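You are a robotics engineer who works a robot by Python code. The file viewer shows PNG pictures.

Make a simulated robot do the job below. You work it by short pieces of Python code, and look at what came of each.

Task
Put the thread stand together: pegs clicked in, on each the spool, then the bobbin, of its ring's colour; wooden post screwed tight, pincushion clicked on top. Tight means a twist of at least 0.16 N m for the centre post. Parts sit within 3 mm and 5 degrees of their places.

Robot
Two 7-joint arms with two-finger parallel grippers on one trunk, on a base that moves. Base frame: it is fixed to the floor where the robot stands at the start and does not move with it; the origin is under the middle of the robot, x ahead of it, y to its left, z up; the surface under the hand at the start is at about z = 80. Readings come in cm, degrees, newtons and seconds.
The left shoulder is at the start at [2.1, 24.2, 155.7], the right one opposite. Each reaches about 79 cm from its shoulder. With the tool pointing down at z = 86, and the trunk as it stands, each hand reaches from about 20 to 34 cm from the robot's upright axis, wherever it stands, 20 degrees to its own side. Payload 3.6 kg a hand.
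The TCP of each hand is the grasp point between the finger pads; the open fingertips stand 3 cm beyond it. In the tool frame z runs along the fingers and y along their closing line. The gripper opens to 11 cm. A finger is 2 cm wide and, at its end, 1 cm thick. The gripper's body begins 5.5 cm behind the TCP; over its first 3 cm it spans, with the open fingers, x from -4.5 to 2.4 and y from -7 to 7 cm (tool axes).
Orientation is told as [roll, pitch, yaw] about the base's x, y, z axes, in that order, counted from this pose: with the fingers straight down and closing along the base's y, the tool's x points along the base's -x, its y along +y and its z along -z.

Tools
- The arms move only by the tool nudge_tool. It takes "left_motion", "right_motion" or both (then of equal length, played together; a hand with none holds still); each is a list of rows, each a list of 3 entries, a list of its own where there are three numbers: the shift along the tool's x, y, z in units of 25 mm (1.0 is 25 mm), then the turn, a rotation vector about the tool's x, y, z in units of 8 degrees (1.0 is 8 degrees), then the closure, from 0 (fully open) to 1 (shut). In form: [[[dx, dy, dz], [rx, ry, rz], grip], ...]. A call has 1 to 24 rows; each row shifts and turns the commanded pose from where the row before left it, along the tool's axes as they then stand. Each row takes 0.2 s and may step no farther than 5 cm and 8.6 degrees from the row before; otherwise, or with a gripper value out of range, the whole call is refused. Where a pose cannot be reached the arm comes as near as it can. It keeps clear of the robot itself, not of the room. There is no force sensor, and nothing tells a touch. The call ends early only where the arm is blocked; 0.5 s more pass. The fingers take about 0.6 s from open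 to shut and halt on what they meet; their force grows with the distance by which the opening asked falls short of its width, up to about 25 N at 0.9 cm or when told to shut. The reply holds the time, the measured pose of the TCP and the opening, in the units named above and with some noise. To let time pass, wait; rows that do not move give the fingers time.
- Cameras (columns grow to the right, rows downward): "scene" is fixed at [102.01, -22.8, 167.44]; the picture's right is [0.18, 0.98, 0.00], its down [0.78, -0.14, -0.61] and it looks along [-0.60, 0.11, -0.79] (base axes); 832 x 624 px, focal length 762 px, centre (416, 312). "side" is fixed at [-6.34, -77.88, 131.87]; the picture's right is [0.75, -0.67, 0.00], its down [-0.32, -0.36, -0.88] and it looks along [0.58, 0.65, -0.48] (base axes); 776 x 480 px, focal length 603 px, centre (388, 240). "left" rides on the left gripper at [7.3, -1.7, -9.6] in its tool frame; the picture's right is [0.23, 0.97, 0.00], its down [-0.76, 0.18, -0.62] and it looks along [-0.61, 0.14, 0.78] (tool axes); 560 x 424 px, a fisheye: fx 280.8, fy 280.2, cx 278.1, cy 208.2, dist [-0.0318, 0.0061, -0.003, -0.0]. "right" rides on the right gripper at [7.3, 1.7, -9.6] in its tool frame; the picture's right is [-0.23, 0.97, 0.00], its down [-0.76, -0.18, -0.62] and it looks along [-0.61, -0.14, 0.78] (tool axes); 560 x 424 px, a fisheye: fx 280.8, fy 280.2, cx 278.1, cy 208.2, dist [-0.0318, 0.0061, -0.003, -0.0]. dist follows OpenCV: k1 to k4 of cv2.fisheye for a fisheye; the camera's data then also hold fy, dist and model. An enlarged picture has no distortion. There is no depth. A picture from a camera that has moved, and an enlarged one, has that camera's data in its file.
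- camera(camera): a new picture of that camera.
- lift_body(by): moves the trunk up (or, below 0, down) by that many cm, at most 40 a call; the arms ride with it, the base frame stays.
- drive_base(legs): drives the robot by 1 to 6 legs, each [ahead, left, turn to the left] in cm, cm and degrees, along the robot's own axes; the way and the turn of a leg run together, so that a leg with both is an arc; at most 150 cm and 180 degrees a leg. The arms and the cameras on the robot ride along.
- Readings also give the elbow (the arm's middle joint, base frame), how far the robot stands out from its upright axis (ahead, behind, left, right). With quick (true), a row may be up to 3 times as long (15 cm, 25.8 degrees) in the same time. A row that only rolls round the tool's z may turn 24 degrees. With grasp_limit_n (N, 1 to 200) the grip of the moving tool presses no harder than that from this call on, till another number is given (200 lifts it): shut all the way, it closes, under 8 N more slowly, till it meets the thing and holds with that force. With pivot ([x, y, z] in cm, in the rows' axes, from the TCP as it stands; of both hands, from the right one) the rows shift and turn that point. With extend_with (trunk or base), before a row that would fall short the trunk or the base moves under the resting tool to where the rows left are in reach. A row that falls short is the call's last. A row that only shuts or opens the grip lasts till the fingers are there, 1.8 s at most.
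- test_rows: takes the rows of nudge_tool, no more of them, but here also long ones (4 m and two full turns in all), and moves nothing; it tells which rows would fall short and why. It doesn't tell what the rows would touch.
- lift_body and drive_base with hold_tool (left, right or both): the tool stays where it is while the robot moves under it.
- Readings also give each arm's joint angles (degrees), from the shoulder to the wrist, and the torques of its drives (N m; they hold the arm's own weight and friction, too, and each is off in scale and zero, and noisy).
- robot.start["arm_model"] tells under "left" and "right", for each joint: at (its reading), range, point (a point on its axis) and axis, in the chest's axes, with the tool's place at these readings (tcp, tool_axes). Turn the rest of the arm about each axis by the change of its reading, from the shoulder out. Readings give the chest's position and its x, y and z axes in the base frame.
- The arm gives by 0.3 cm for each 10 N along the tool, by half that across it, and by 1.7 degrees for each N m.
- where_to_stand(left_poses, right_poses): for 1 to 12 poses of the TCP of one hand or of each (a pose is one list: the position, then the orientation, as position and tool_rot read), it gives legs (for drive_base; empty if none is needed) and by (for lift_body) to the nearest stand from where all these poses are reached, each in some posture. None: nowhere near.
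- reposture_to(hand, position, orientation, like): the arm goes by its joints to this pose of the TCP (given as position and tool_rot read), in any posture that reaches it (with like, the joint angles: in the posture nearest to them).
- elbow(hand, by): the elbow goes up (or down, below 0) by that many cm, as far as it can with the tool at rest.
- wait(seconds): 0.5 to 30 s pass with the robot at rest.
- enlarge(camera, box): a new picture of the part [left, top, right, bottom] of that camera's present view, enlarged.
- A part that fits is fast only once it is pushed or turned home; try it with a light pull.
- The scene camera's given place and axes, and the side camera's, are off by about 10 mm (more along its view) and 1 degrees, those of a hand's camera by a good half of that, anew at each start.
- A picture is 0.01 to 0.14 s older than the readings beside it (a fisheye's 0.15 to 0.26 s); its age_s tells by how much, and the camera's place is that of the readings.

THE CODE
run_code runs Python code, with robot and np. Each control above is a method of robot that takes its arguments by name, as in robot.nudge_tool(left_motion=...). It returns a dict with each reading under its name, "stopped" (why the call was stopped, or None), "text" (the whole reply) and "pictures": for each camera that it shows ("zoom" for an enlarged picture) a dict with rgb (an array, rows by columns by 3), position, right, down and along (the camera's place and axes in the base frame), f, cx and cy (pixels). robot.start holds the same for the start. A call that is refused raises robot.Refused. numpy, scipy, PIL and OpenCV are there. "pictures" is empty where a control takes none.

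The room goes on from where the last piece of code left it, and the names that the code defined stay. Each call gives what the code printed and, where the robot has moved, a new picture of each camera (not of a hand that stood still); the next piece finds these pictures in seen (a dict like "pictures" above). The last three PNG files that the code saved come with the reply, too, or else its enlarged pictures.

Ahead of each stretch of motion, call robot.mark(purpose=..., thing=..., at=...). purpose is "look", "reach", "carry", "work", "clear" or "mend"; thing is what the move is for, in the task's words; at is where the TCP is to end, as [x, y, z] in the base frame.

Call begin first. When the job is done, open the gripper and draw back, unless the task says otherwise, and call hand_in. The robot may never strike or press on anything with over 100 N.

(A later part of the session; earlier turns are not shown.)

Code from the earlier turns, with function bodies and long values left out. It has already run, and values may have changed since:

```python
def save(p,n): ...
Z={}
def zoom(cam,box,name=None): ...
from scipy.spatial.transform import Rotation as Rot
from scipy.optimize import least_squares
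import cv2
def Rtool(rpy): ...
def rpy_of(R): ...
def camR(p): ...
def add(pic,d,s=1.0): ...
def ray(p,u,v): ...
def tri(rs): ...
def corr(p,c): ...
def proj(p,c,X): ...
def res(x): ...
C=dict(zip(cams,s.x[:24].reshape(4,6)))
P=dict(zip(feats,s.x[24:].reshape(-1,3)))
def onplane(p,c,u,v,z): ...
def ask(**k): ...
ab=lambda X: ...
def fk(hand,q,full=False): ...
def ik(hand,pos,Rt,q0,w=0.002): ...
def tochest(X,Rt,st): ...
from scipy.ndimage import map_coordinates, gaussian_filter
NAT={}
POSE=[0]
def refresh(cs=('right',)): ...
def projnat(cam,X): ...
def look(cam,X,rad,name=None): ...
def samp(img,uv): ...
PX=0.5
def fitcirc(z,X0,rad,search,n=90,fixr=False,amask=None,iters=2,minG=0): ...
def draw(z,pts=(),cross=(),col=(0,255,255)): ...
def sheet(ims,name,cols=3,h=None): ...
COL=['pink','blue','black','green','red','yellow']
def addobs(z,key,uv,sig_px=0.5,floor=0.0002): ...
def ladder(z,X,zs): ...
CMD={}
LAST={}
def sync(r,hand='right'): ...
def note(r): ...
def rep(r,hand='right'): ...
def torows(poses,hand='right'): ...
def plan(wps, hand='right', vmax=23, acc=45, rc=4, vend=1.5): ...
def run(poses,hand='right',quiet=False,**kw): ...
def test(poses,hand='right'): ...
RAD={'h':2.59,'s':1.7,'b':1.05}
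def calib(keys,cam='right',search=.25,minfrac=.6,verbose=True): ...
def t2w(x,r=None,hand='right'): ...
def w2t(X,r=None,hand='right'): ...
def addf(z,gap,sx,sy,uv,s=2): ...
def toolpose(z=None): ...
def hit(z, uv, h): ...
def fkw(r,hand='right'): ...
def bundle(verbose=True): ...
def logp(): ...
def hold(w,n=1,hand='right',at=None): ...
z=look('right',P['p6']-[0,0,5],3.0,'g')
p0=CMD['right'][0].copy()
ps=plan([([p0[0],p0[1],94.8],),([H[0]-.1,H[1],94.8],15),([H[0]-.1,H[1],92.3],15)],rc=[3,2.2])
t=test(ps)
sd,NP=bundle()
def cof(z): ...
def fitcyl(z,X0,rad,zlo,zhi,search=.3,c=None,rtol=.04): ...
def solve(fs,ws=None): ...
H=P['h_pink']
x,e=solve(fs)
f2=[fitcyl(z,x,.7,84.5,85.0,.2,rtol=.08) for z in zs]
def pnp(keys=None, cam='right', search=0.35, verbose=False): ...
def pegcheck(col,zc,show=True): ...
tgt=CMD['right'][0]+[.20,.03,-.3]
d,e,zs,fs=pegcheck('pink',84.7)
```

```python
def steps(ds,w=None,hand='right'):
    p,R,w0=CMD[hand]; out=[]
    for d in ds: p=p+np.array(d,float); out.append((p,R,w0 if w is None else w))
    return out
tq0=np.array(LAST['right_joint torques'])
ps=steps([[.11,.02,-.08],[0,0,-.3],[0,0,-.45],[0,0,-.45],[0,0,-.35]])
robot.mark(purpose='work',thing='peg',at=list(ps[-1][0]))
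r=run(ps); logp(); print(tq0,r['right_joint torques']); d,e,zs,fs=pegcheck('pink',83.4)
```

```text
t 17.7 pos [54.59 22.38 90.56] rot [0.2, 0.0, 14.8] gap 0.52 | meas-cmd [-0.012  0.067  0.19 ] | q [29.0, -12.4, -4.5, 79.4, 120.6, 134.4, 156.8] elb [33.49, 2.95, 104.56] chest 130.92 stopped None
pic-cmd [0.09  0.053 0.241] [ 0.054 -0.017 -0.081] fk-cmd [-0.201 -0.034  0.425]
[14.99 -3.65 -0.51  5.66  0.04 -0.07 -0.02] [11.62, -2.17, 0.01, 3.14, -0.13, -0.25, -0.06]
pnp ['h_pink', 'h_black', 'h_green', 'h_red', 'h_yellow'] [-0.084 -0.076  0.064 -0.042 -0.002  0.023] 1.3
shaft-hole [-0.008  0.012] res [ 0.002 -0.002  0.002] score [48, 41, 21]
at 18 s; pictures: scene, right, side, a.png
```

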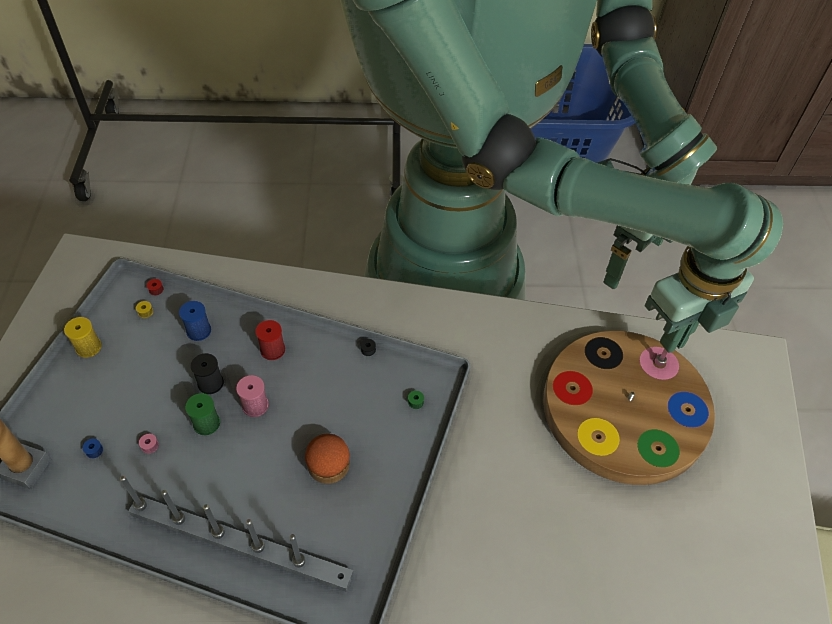

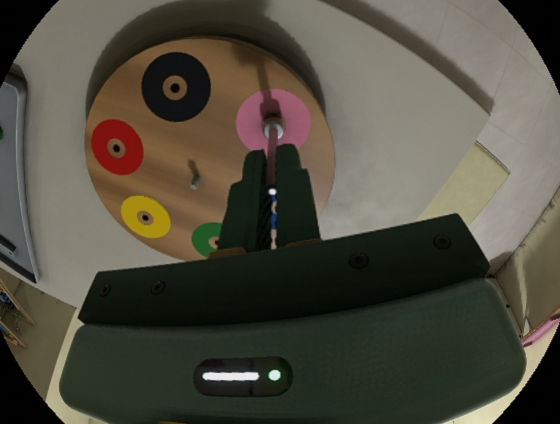

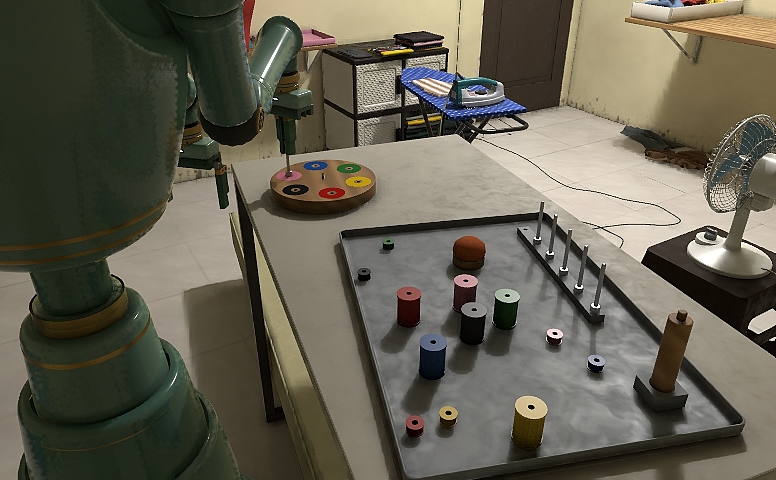

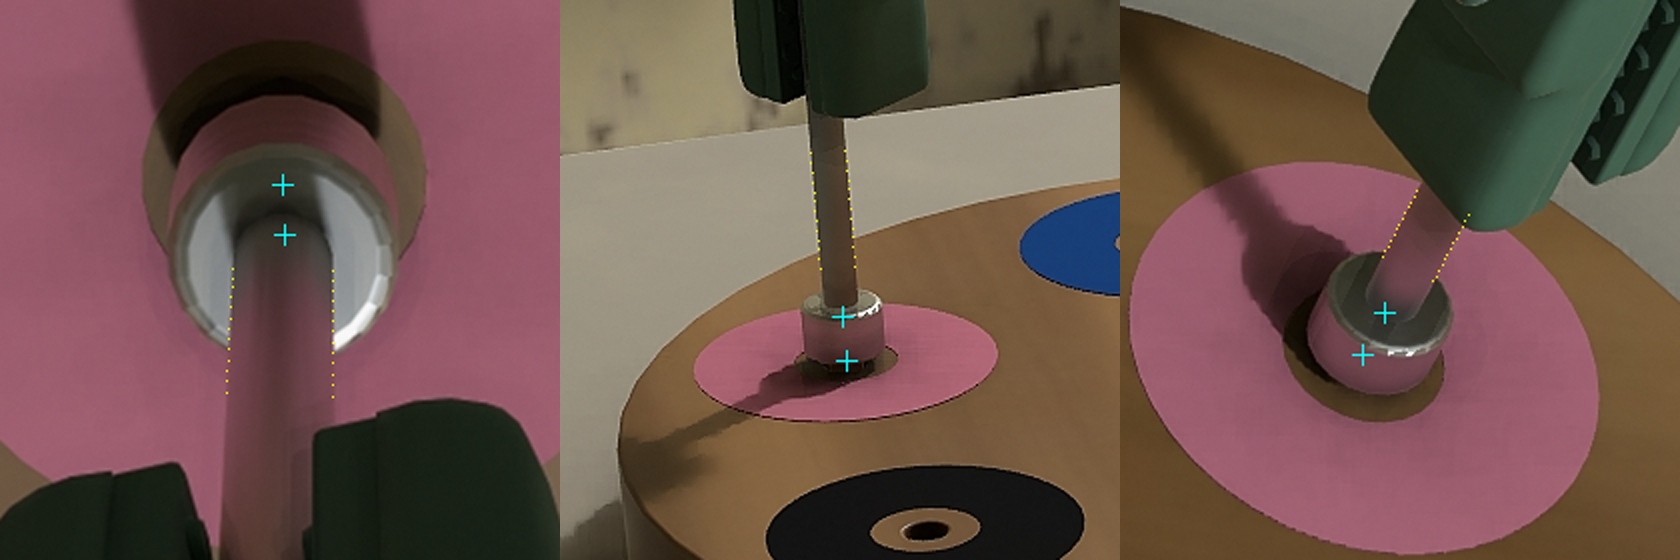

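```python
ps=steps([[0,0,-.2],[0,0,-.2]])
robot.mark(purpose='work',thing='peg',at=list(ps[-1][0]))
r=run(ps); logp(); print(r['right_joint torques']); d,e,zs,fs=pegcheck('pink',83.4)
```

```text
t 18.2 pos [54.54 22.19 90.54] rot [0.1, -0.2, 14.9] gap 0.52 | meas-cmd [-0.062 -0.123  0.57 ] | q [28.9, -12.6, -4.2, 79.1, 120.8, 133.4, 157.3] elb [33.62, 2.91, 104.59] chest 130.92 stopped None
pic-cmd [-0.016 -0.055  0.417] [ 0.032 -0.219 -0.186] fk-cmd [-0.166 -0.07   0.631]
[8.29, -2.41, -0.23, 2.07, 0.02, -0.04, -0.02]
pnp ['h_pink', 'h_black', 'h_green', 'h_red', 'h_yellow'] [-0.024 -0.037  0.202  0.055  0.084  0.037] 2.0
shaft-hole [-0.004  0.005] res [ 0.005 -0.004  0.004] score [35, 41, 17]
at 18 s; pictures: scene, side, a.png
```

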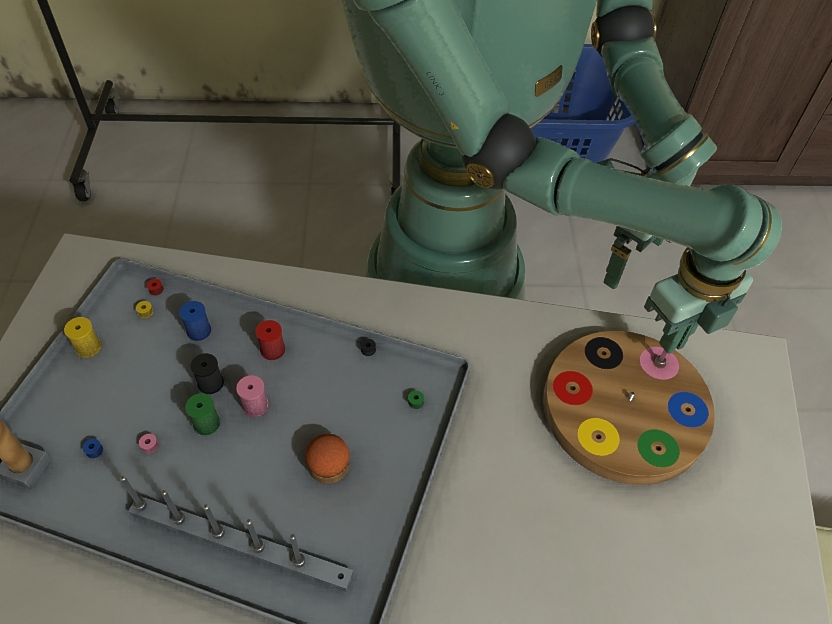

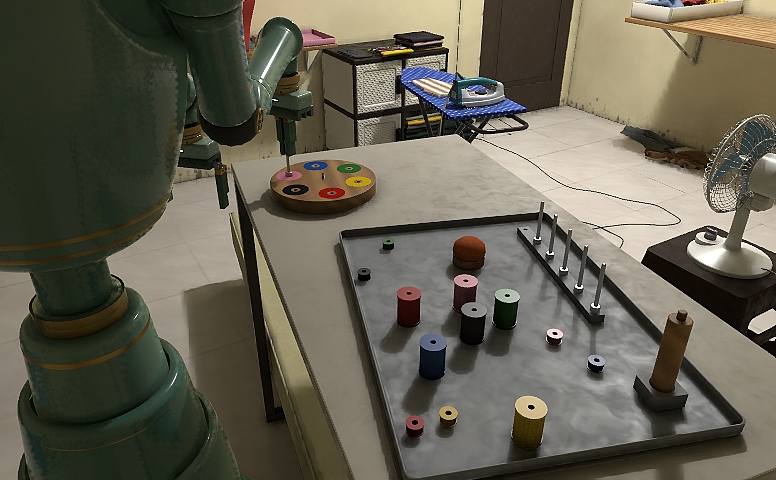

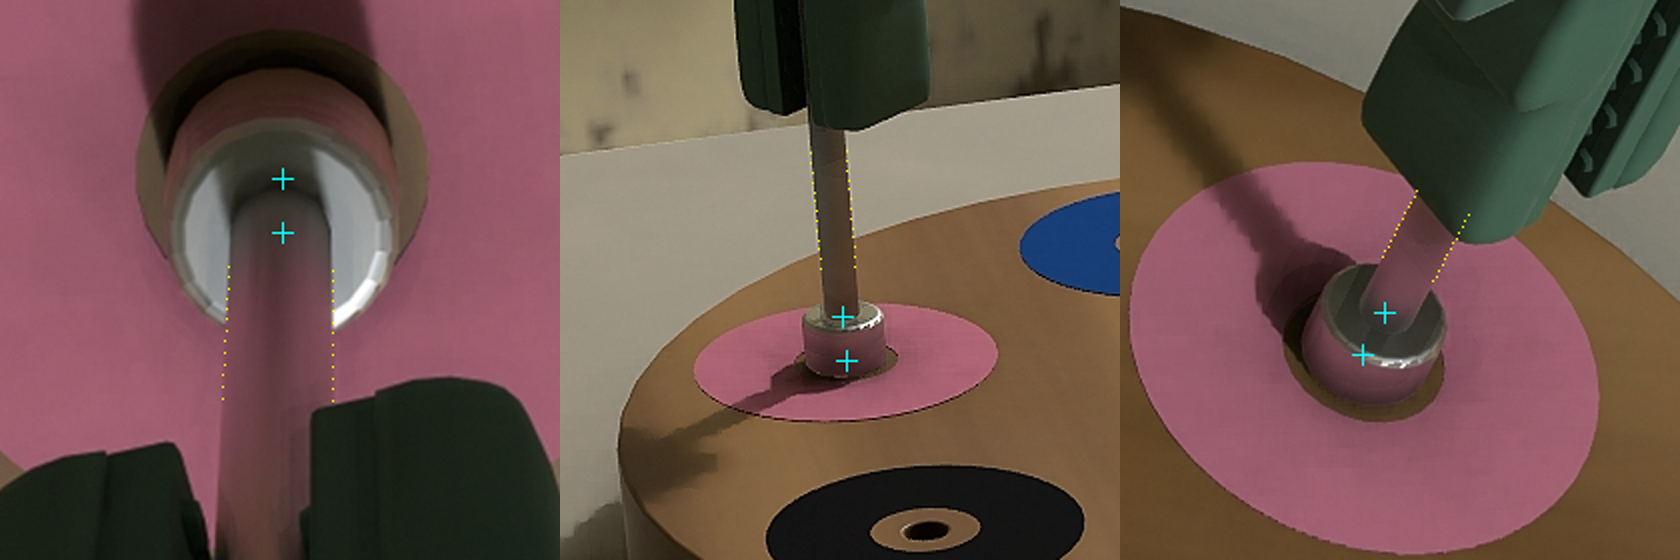

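```python
robot.mark(purpose='work',thing='peg',at=list(CMD['right'][0]+[0,0,1.0]))
r=run(steps([[0,0,.5]]))
r=run(steps([[0,0,0],[0,0,.25],[0,0,.25]]),grasp_limit_n=1.5); logp(); print(r['right_joint torques']); d,e,zs,fs=pegcheck('pink',83.4)
```

```text
t 18.8 pos [54.54 22.21 90.54] rot [0.0, -0.1, 14.8] gap 0.52 | meas-cmd [-0.062 -0.103  0.07 ] | q [28.8, -12.7, -4.3, 79.4, 120.4, 133.8, 157.1] elb [33.51, 3.0, 104.33] chest 130.7 stopped None
t 19.8 pos [54.61 22.2  90.82] rot [0.2, -0.1, 15.0] gap 0.59 | meas-cmd [ 0.008 -0.113 -0.15 ] | q [29.0, -12.5, -4.4, 79.9, 120.0, 134.9, 156.2] elb [33.87, 2.92, 104.35] chest 130.71 stopped None
pic-cmd [ 0.229 -0.059 -0.206] [ 0.081 -0.208  0.032] fk-cmd [-0.066 -0.204 -0.166]
[15.2, -3.31, -0.6, 6.16, -0.03, -0.02, -0.09]
pnp ['h_pink', 'h_black', 'h_red', 'h_yellow'] [ 0.013 -0.24   0.143  0.038 -0.035  0.259] 3.7
shaft-hole [ 0.01  -0.001] res [-0.001  0.001 -0.001] score [38, 40, 21]
at 20 s; pictures: scene, right, side, a.png
```

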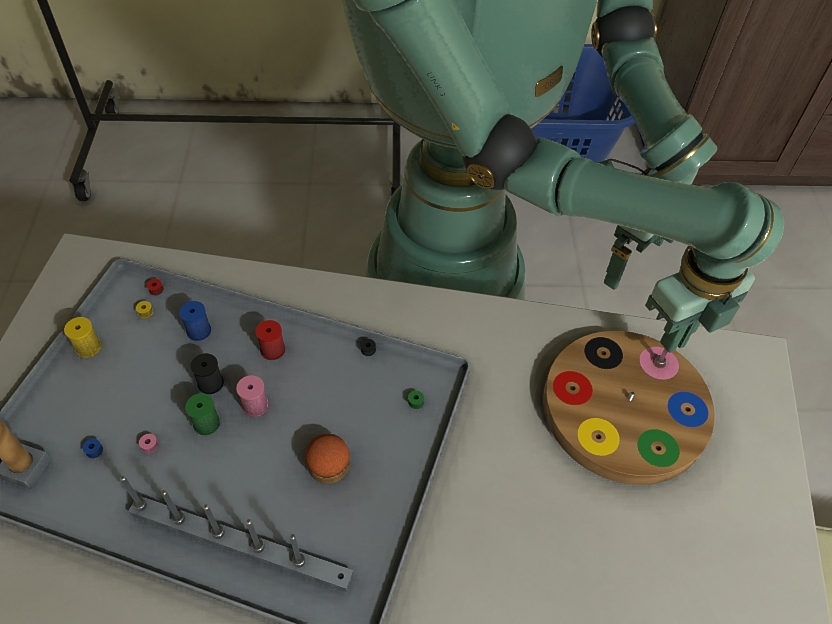

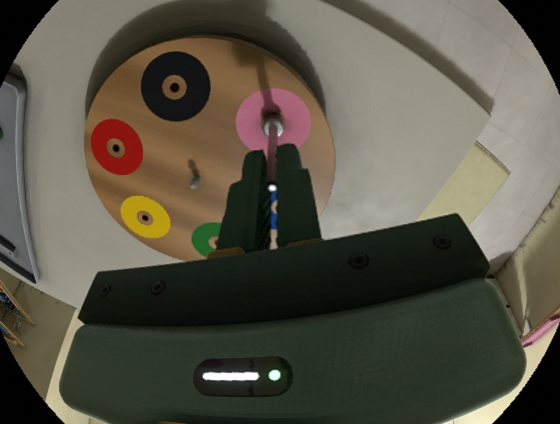

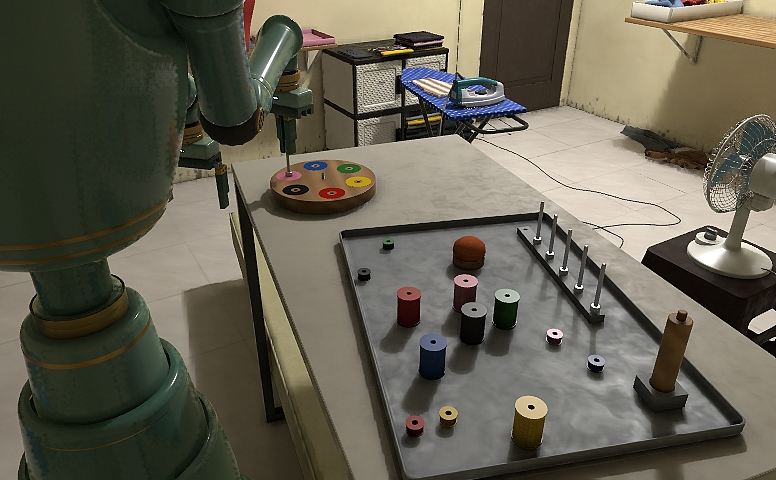

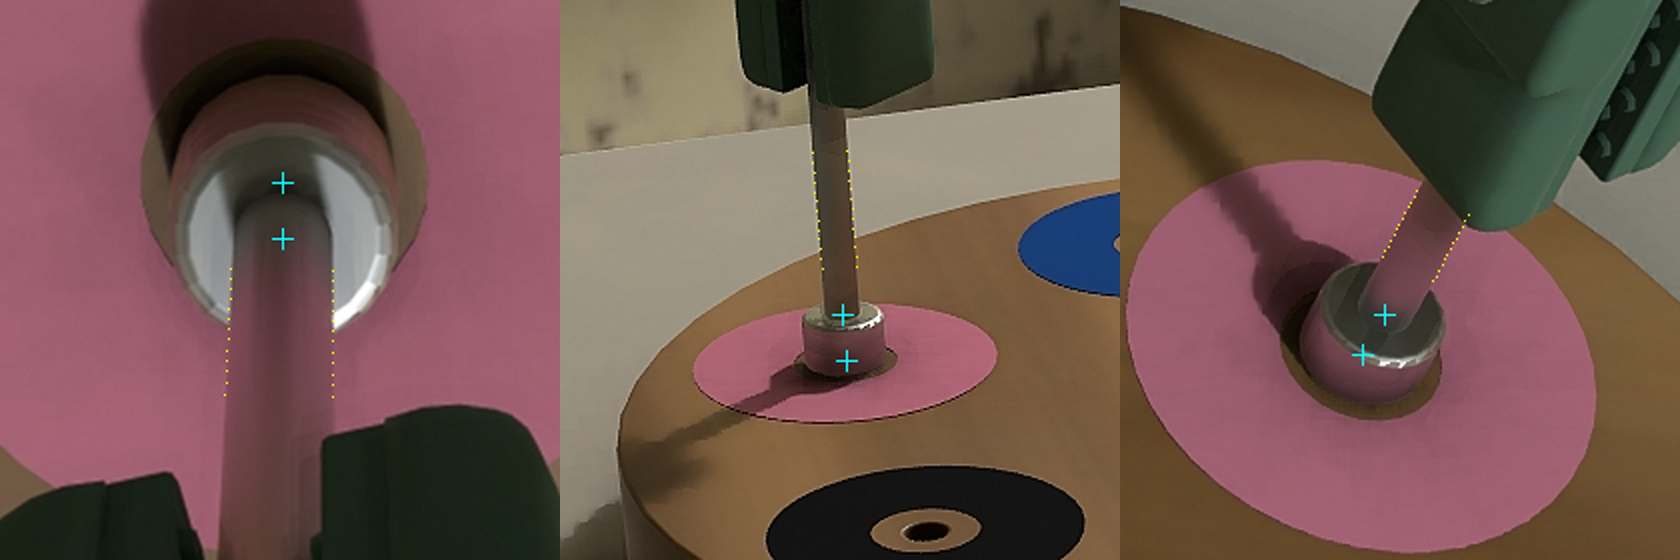

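```python
H0={c:P['h_'+c].copy() for c in COL}; SC0=P['screw'].copy(); HC=np.mean(list(H0.values()),0); BASE=np.zeros(3)
def trackbase(verbose=True,cs=('scene','side')):
    obs=[]
    for cam in cs:
        z=look(cam,HC+[0,0,0],9.5 if cam=='scene' else 6.5)
        for c in COL:
            try: f=fitcirc(z,P['h_'+c],2.59,.25,iters=3)
            except Exception: f=None
            if f and f['frac']>.4 and abs(f['r']-2.59)<.04: obs.append((cam,c,f['X'][:2],f['frac']))
    def mp(x,X): return HC[:2]+x[:2]+Rot.from_euler('z',x[2],degrees=True).as_matrix()[:2,:2]@(X[:2]-HC[:2])
    if len(obs)>=2:
        s=least_squares(lambda x:np.concatenate([(mp(x,H0[c])-X)*fr*(1 if cam=='scene' else .5)/.01 for cam,c,X,fr in obs]),BASE,loss='soft_l1'); BASE[:]=s.x
        for c in COL: P['h_'+c][:2]=mp(BASE,H0[c])
        P['screw'][:2]=mp(BASE,SC0)
    if verbose: print('base shift',BASE,'n',len(obs),'maxres',(np.abs(s.fun).max()*.01).round(3) if len(obs)>=2 else None)
def pegintool(k,name='a.png'):
    refresh(); p,R=toolpose(); z=look('right',p+[0,0,-4],2.5); z0=p[2]
    f=fitcyl(z,p,.3,z0-6.3,z0-4.3,search=.45,c=C['right'],rtol=.015)
    # lateral offset -> closing direction, x taken from the map
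    ex,ey=R[:2,0],R[:2,1]; xo=(P[k][:2]-CMD['right'][0][:2])@ex
    yo=(f['b']-f['n']@(p[:2]+R[:2,2]*1.5+xo*ex))/(f['n']@ey)
    print('peg in tool: x(map)',round(xo,3),'y',round(yo,3),'score',round(f['score']),'r',round(f['r'],3))
    if name: save(draw(z,f['pts']),name)
    return yo*R[:,1]*[1,1,0]
zg=Z['g6']; p,R=toolpose(zg); f=fitcyl(zg,p,.3,p[2]-6.3,p[2]-4.3,search=.45,c=C['right'],rtol=.015); print('held ref',f['off'],f['n'],R[:2,0],R[:2,1],R[:2,2])
def goto_peg(k,yaw=10):
    p0=CMD['right'][0].copy(); X=P[k]; tgt=np.array([X[0]-.1,X[1],89.45])
    robot.mark(purpose='clear',thing='peg',at=[p0[0],p0[1],95.0])
    r=run(steps([[0,0,.3]],w=1.6),quiet=True,grasp_limit_n=200)
    robot.mark(purpose='reach',thing='peg',at=list(tgt))
    ps=plan([([p0[0],p0[1],95.0],None,2.4),([tgt[0],tgt[1],95.0],yaw),(tgt,yaw,2.0)],rc=[2.5,2.5]); t=robot.test_rows(right_motion=torows(ps[:24]))
    assert 'every row is in reach' in t['text'],t['text']
    run(ps); logp(); refresh(['scene','side']); trackbase()
    return pegintool(k)
dy=goto_peg('p5')
```

```text
held ref -0.08999999999999969 [0.083 0.997] [-0.985 -0.171] [-0.171  0.985] [ 0.003 -0.002]
t 24.4 pos [ 71.33 -28.25  89.51] rot [0.1, 0.1, 9.9] gap 2.01 | meas-cmd [ 0.053 -0.291  0.06 ] | q [24.4, 29.9, 45.4, 62.8, 142.0, 122.2, 110.9] elb [43.67, -19.52, 106.9] chest 130.73 stopped None
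pic-cmd [ 0.183 -0.203  0.032] [ 0.036 -0.101 -0.036] fk-cmd [-0.03  -0.417 -0.017]
base shift [-0.013 -0.011  0.129] n 12 maxres 0.02
peg in tool: x(map) -0.098 y 0.257 score 22 r 0.3
at 24 s; pictures: scene, right, side, a.png
```

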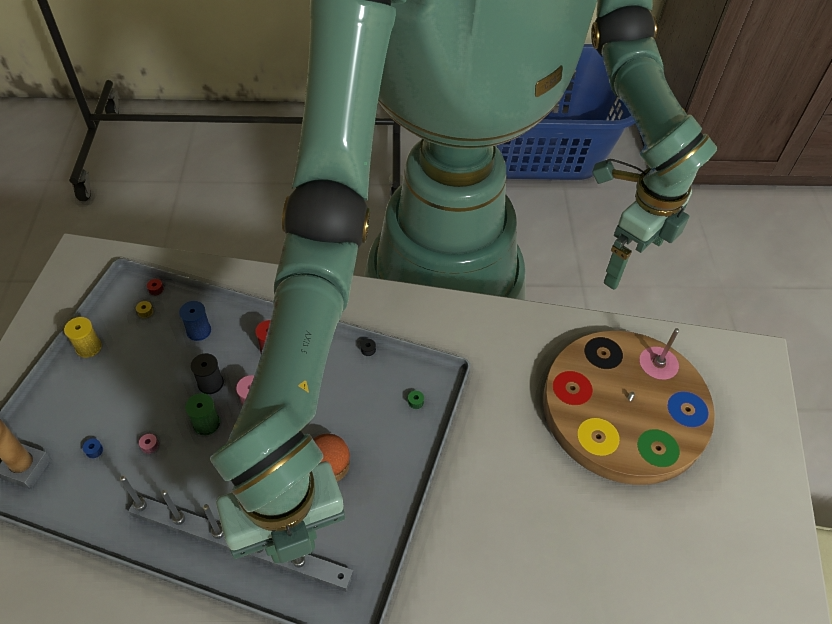

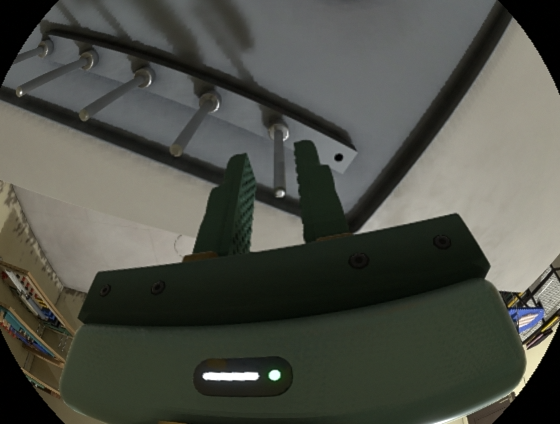

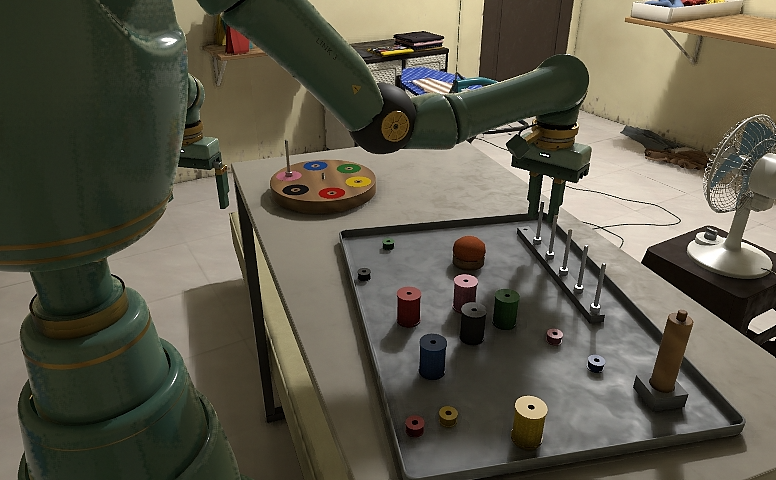

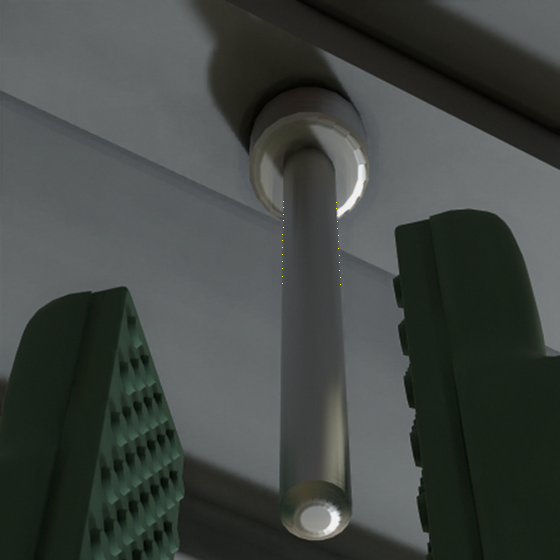

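```python
PLACED=['pink']
def clearance(ps,cols,zmax=99):
    pts=np.array([CMD['right'][0]]+[p[0] for p in ps]); d=np.concatenate([np.linspace(a,b,8) for a,b in zip(pts[:-1],pts[1:])]); d=d[d[:,2]<zmax]
    return min([np.linalg.norm(d[:,:2]-P['h_'+c][:2],axis=1).min() for c in cols]+[99])
def carry_peg(k,col,dy,yaw=15):
    n=np.linalg.norm(dy); dd=dy*(1+(.06/n if n>.08 else 0))
    robot.mark(purpose='reach',thing='peg',at=list(CMD['right'][0]+dd))
    ps=steps([dd],w=1.6); r=run(ps+hold(1.2,1,at=ps[-1])+hold(0,1,at=ps[-1])); assert .4<r['right_finger_gap']<.65
    p0=CMD['right'][0].copy(); H=P['h_'+col]; tgt=np.array([H[0]+.02,H[1],92.65])
    ps=plan([([p0[0],p0[1],95.2],),([tgt[0],tgt[1],95.2],yaw),(tgt,yaw)],rc=[3,2.0]); t=robot.test_rows(right_motion=torows(ps[:24]))
    assert 'every row is in reach' in t['text'],t['text']
    cl=clearance(ps,PLACED); print('clearance',cl); assert cl>2.2
    robot.mark(purpose='carry',thing='peg',at=list(tgt))
    r=run(ps); logp(); return pegcheck(col,85.4)
d,e,zs,fs=carry_peg('p5','blue',dy,20)
```

```text
t 25.4 pos [ 71.33 -27.81  89.59] rot [0.1, 0.1, 9.9] gap 0.5 | meas-cmd [ 0.108 -0.163  0.14 ] | q [24.2, 29.4, 45.2, 63.6, 141.8, 122.7, 111.0] elb [43.46, -19.17, 106.92] chest 130.73 stopped None
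clearance 7.428581062499066
t 29.0 pos [61.31 23.23 92.63] rot [0.0, -0.1, 20.0] gap 0.49 | meas-cmd [-0.406  0.149 -0.02 ] | q [41.7, -11.7, 3.6, 64.0, 122.9, 127.4, 151.4] elb [38.66, 5.41, 108.36] chest 130.73 stopped None
pic-cmd [-0.36   0.074 -0.103] [-0.059 -0.196 -0.045] fk-cmd [-0.495 -0.075 -0.033]
pnp ['h_pink', 'h_blue', 'h_green', 'h_red', 'h_yellow'] [-0.05   0.173 -0.223  0.002  0.065 -0.032] 2.2
shaft-hole [-0.248  0.052] res [ 0.024 -0.02   0.019] score [34, 8, 15]
at 29 s; pictures: scene, right, side, a.png
```

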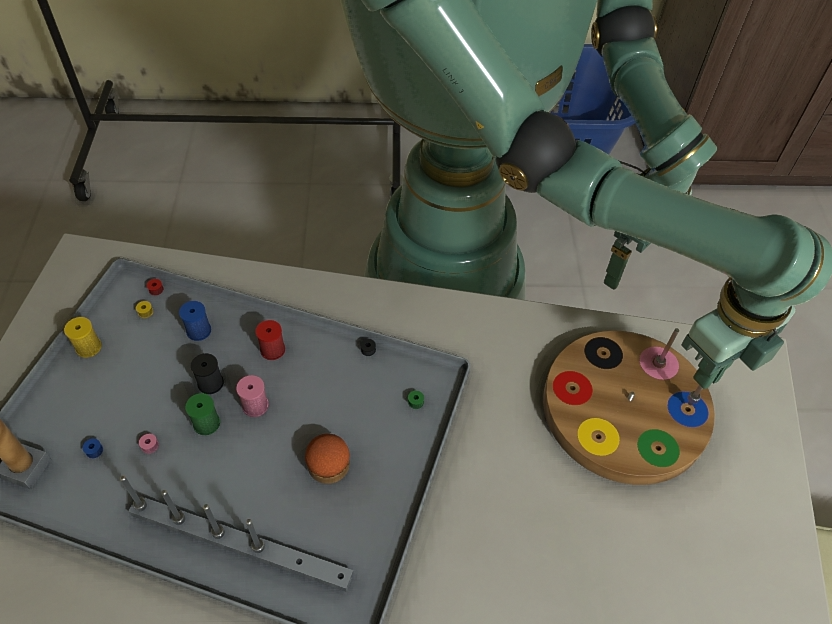

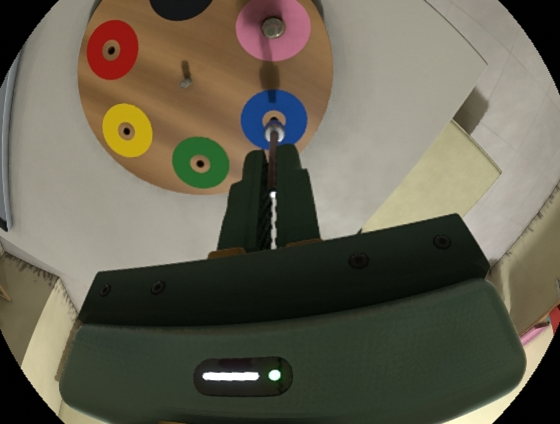

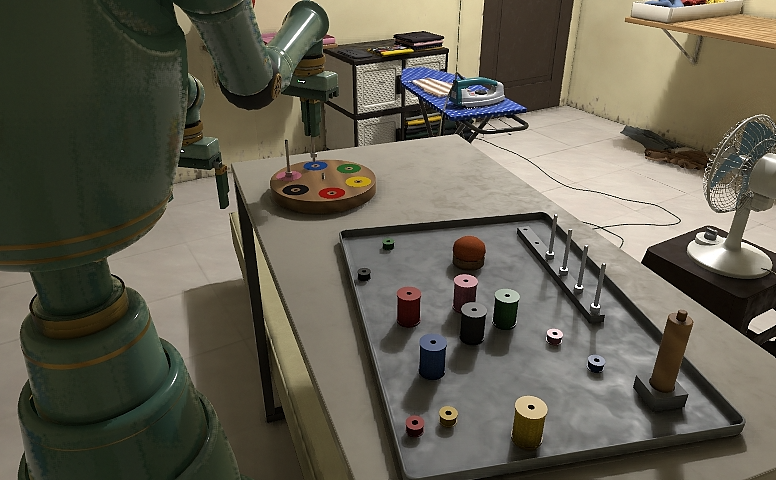

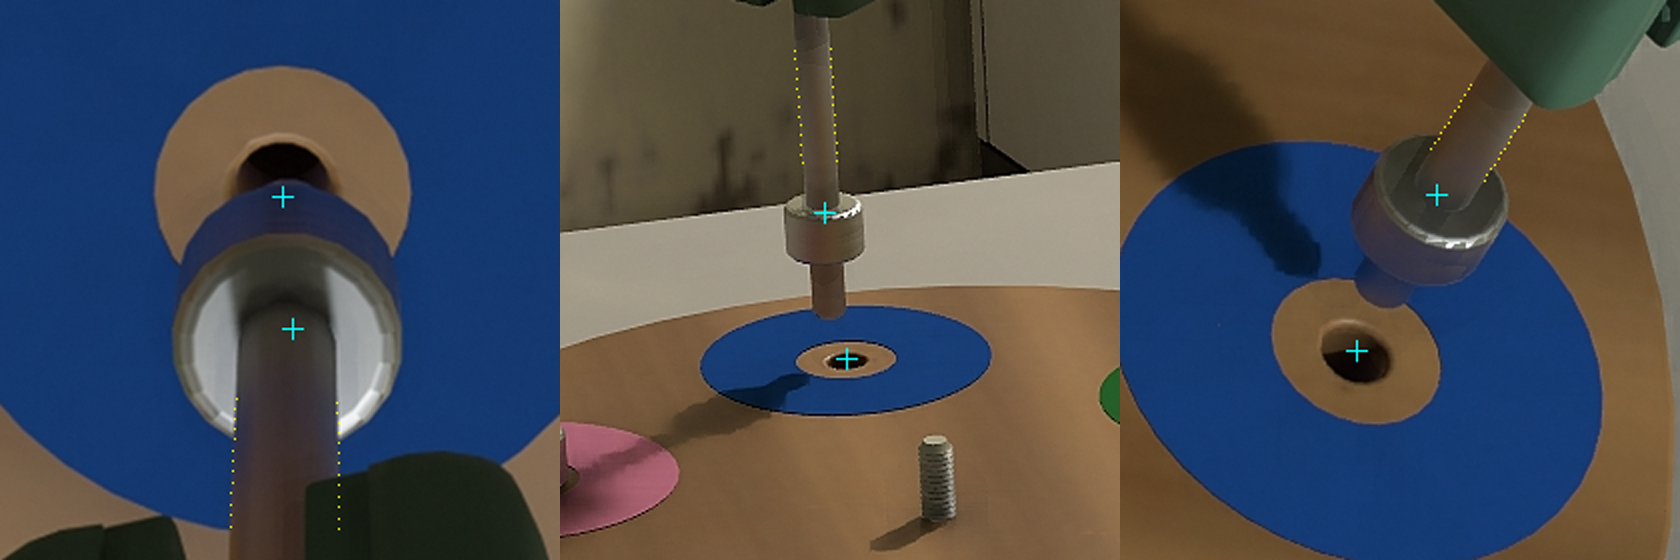

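```python
print(LAST['text'])
ps=steps([[.22,-.04,-.25],[0,0,-.35]])
robot.mark(purpose='carry',thing='peg',at=list(ps[-1][0]))
r=run(ps); logp(); d,e,zs,fs=pegcheck('blue',84.8); print(r['text'])
```

```text
time: 29.0
left_position: [35.39, 26.26, 83.79]
left_tool_rot: [0.0, 0.0, 34.8]
left_finger_gap: 11.0
left_joint angles: [17.1, -2.9, -42.8, 87.3, 50.0, -123.3, 86.4]
left_joint torques: [8.81, -4.7, 0.24, 5.94, -0.02, 0.01, 0.01]
left_elbow: [6.96, 30.45, 100.73]
right_position: [61.31, 23.23, 92.63]
right_tool_rot: [0.0, -0.1, 20.0]
right_finger_gap: 0.49
right_joint angles: [41.7, -11.7, 3.6, 64.0, 122.9, 127.4, 151.4]
right_joint torques: [17.05, -2.36, -0.7, 5.61, 0.01, -0.01, -0.05]
right_elbow: [38.66, 5.41, 108.36]
right joints allow a turn about the tool's z of: [20.0, -340.0]
trunk travel left (down, up): [-42.1, 34.2]
robot x, y, heading: [7.52, 5.57, 34.9]
stands out: [60.1, 32.0, 30.4, 30.5]
chest position: [9.19, 6.84, 130.73]
chest axes: [[0.8194, 0.57, -0.0612], [-0.571, 0.8209, 0.0001], [0.0503, 0.0349, 0.9981]]
t 29.8 pos [61.57 23.05 91.93] rot [0.0, 0.0, 20.0] gap 0.49 | meas-cmd [-0.366  0.009 -0.12 ] | q [42.0, -11.8, 4.7, 62.4, 123.8, 125.0, 152.3] elb [38.39, 5.62, 108.51] chest 130.73 stopped None
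pic-cmd [-0.216  0.112 -0.109] [ 0.004 -0.244 -0.009] fk-cmd [-0.415 -0.106 -0.054]
pnp ['h_pink', 'h_blue', 'h_green', 'h_red', 'h_yellow'] [-0.112 -0.009  0.01   0.014  0.014  0.02 ] 1.1
shaft-hole [ 0.018 -0.029] res [ 0.019 -0.016  0.015] score [62, 11, 15]
time: 29.8
left_position: [35.39, 26.27, 83.79]
left_tool_rot: [0.0, 0.0, 34.8]
left_finger_gap: 11.0
left_joint angles: [17.1, -2.9, -42.8, 87.3, 50.0, -123.3, 86.4]
left_joint torques: [8.87, -4.75, 0.23, 6.02, -0.03, 0.0, 0.02]
left_elbow: [6.96, 30.45, 100.73]
right_position: [61.57, 23.05, 91.93]
right_tool_rot: [0.0, 0.0, 20.0]
right_finger_gap: 0.49
right_joint angles: [42.0, -11.8, 4.7, 62.4, 123.8, 125.0, 152.3]
right_joint torques: [18.23, -1.31, -0.38, 5.15, 0.08, -0.1, -0.12]
right_elbow: [38.39, 5.62, 108.51]
right joints allow a turn about the tool's z of: [20.0, -340.0]
trunk travel left (down, up): [-42.1, 34.2]
robot x, y, heading: [7.52, 5.57, 34.9]
stands out: [60.2, 32.0, 30.4, 30.5]
chest position: [9.19, 6.85, 130.73]
chest axes: [[0.8194, 0.5699, -0.0612], [-0.571, 0.8209, 0.0], [0.0502, 0.035, 0.9981]]
at 30 s; pictures: scene, right, side, a.png
```

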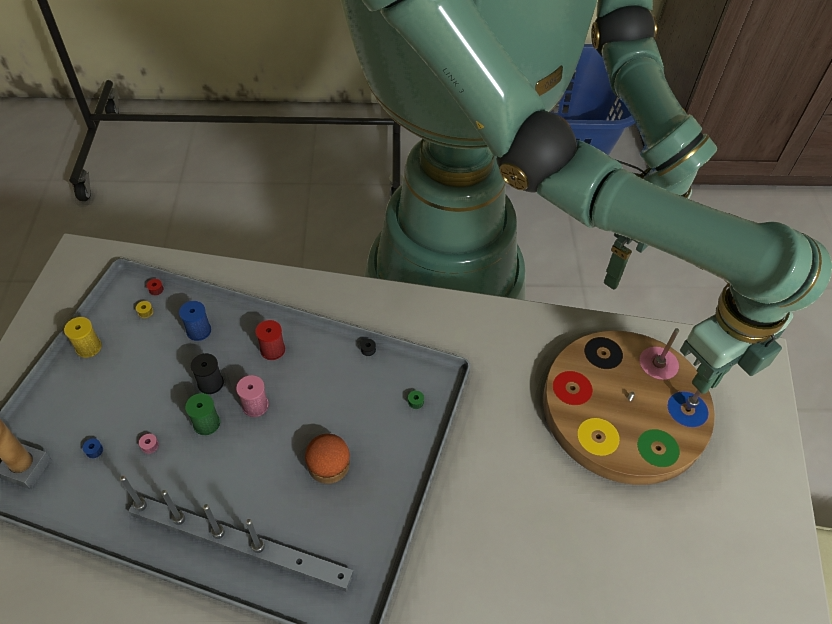

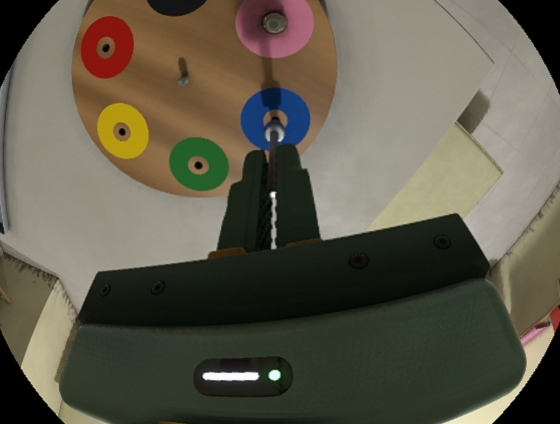

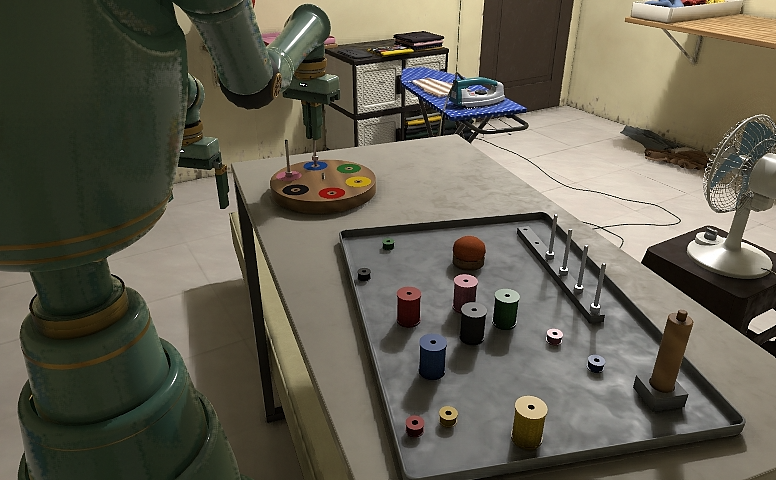

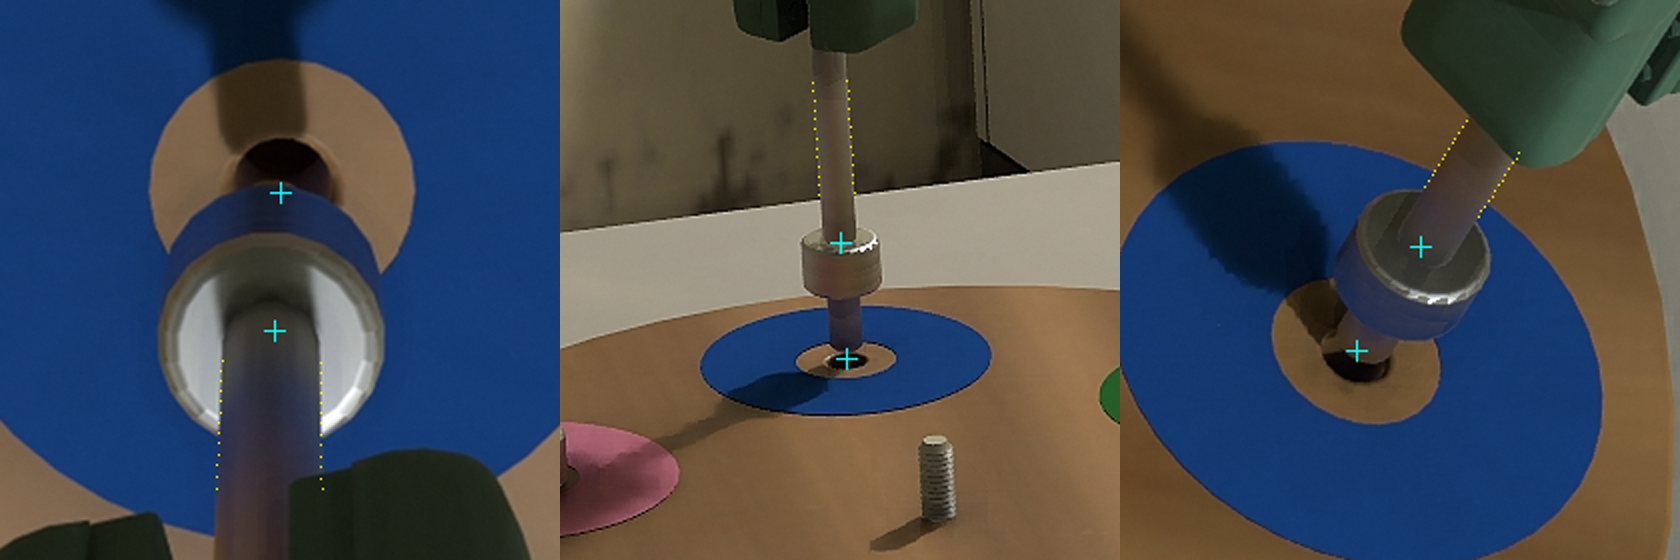

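```python
def collarz(z,x):
    # height of the collar's top from the side view: lower silhouette against the model
    return None
def press_peg(col,d,down):
    rest=down-.3
    ps=steps([[-d[0],-d[1],-.3],[0,0,-rest/2],[0,0,-rest/2],[0,0,-.3],[0,0,-.25],[0,0,-.2]])
    robot.mark(purpose='work',thing='peg',at=list(ps[-1][0]))
    r=run(ps); print('torques',r['right_joint torques']); refresh(['side']); H=P['h_'+col]; z=look('side',H+[0,0,1],3)
    u,v=proj(z,C['side'],H+[0,0,1]).astype(int); im1=cv2.resize(draw(z,[],[proj(z,C['side'],H+[0,0,.8])])[max(v-140,0):v+140,max(u-140,0):u+140],None,fx=2,fy=2,interpolation=cv2.INTER_CUBIC)
    robot.mark(purpose='work',thing='peg',at=list(ps[-1][0]+[0,0,1.05]))
    run(steps([[0,0,.55]]),quiet=True)
    r=run(steps([[0,0,.25],[0,0,.25]]),grasp_limit_n=1.5); refresh(['side','scene']); z=look('side',H+[0,0,1],3)
    im2=cv2.resize(draw(z,[],[proj(z,C['side'],H+[0,0,.8])])[max(v-140,0):v+140,max(u-140,0):u+140],None,fx=2,fy=2,interpolation=cv2.INTER_CUBIC)
    z=look('scene',H+[0,0,1],3); u,v=proj(z,C['scene'],H+[0,0,1]).astype(int)
    im3=cv2.resize(draw(z,[],[proj(z,C['scene'],H+[0,0,.8])])[max(v-140,0):v+140,max(u-140,0):u+140],None,fx=2,fy=2,interpolation=cv2.INTER_CUBIC)
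    sheet([im1,im2,im3],'a.png',3); PLACED.append(col)
press_peg('blue',d*.7,1.4)
```

```text
t 31.2 pos [61.86 23.15 90.56] rot [0.2, -0.1, 20.1] gap 0.5 | meas-cmd [-0.063  0.089  0.66 ] | q [42.9, -12.3, 7.2, 58.0, 125.6, 119.2, 155.0] elb [38.93, 5.9, 108.89] chest 130.77 stopped None
torques [10.47, -0.33, 0.47, 1.08, -0.26, -0.75, -0.04]
t 32.6 pos [61.78 23.06 90.69] rot [0.1, 0.1, 20.0] gap 0.58 | meas-cmd [-0.143 -0.001 -0.26 ] | q [42.6, -12.3, 6.9, 59.2, 124.8, 120.8, 154.0] elb [38.57, 5.54, 108.71] chest 130.67 stopped None
at 33 s; pictures: scene, right, side, a.png
```

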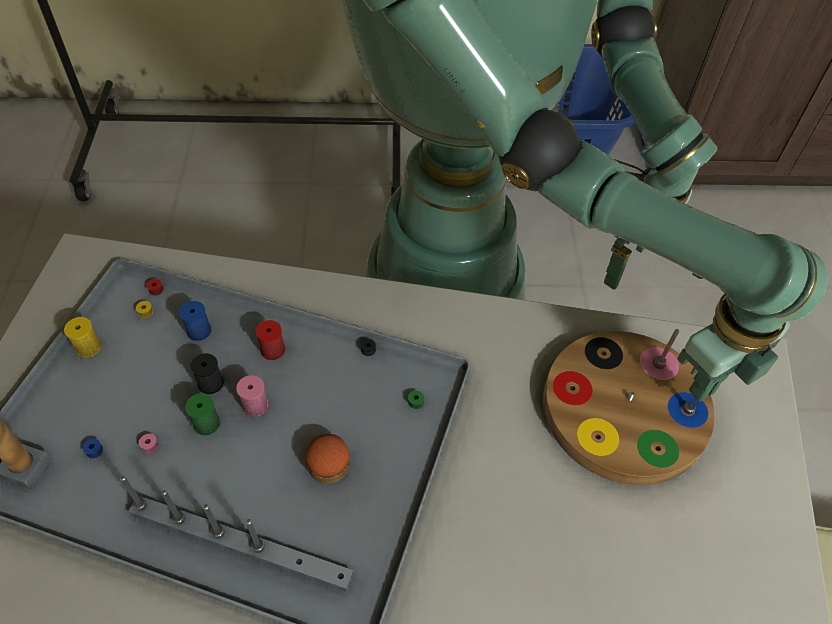

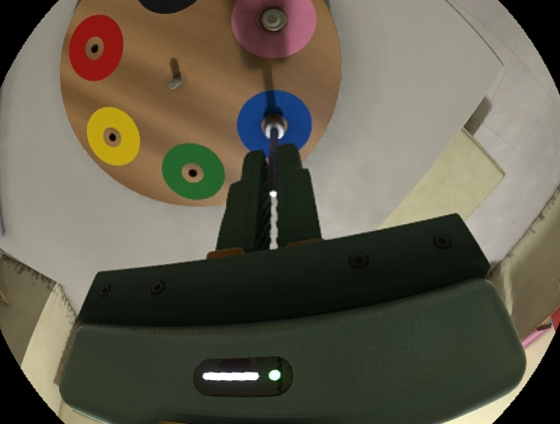

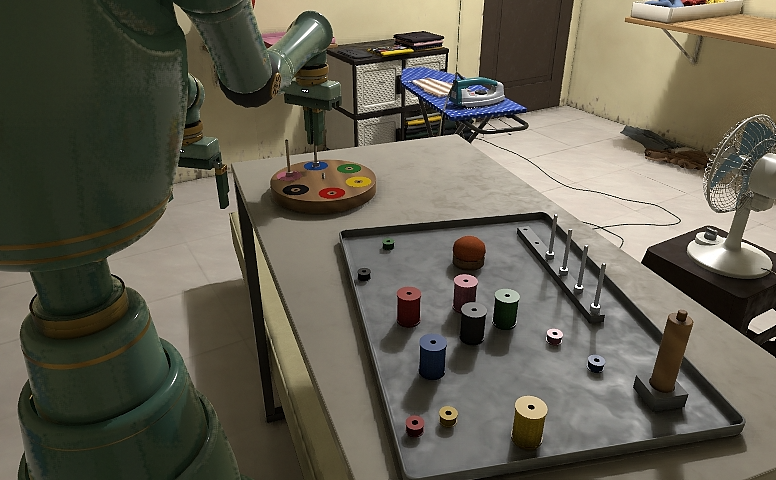

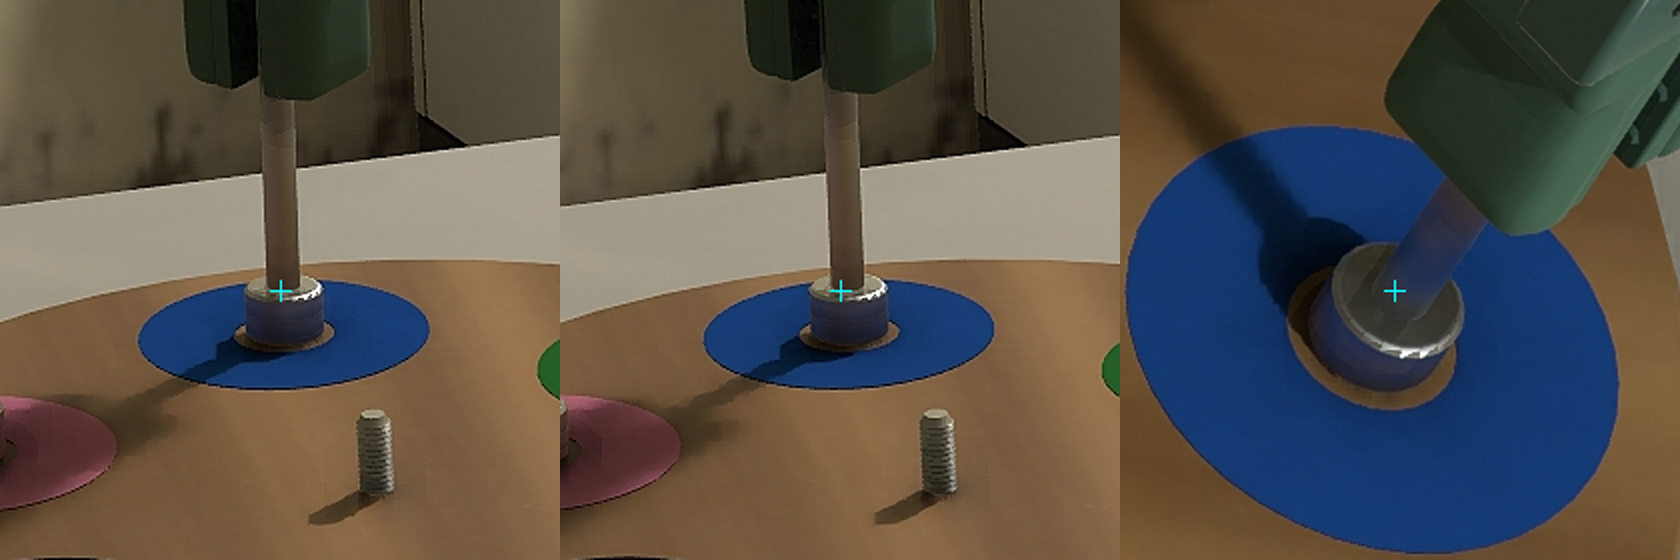

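```python
dy=goto_peg('p4')
def tops(cols,name='b.png',zt=90.3):
    ims=[]
    for c in cols:
        X=np.array([*P['h_'+c][:2],zt]); z=look('side',X,1.5); u,v=proj(z,C['side'],X).astype(int)
        im=draw(z,[],[proj(z,C['side'],X)]); im=np.pad(im,((60,60),(60,60),(0,0)))[v:v+120,u:u+120]; ims.append(cv2.resize(im,None,fx=2,fy=2,interpolation=cv2.INTER_CUBIC))
    sheet(ims,name,6)
tops(PLACED)
```

```text
t 37.5 pos [ 68.82 -32.29  89.5 ] rot [0.2, 0.1, 9.9] gap 1.99 | meas-cmd [ 0.017 -0.007  0.05 ] | q [19.5, 30.8, 51.4, 65.7, 142.2, 124.0, 105.1] elb [42.01, -21.66, 106.67] chest 130.89 stopped None
pic-cmd [ 0.204 -0.087  0.052] [ 0.104 -0.036 -0.009] fk-cmd [-0.067  0.068  0.168]
base shift [ 0.041 -0.039 -0.256] n 12 maxres 0.023
peg in tool: x(map) -0.098 y 0.044 score 22 r 0.3
at 38 s; pictures: scene, right, side, a.png, b.png
```

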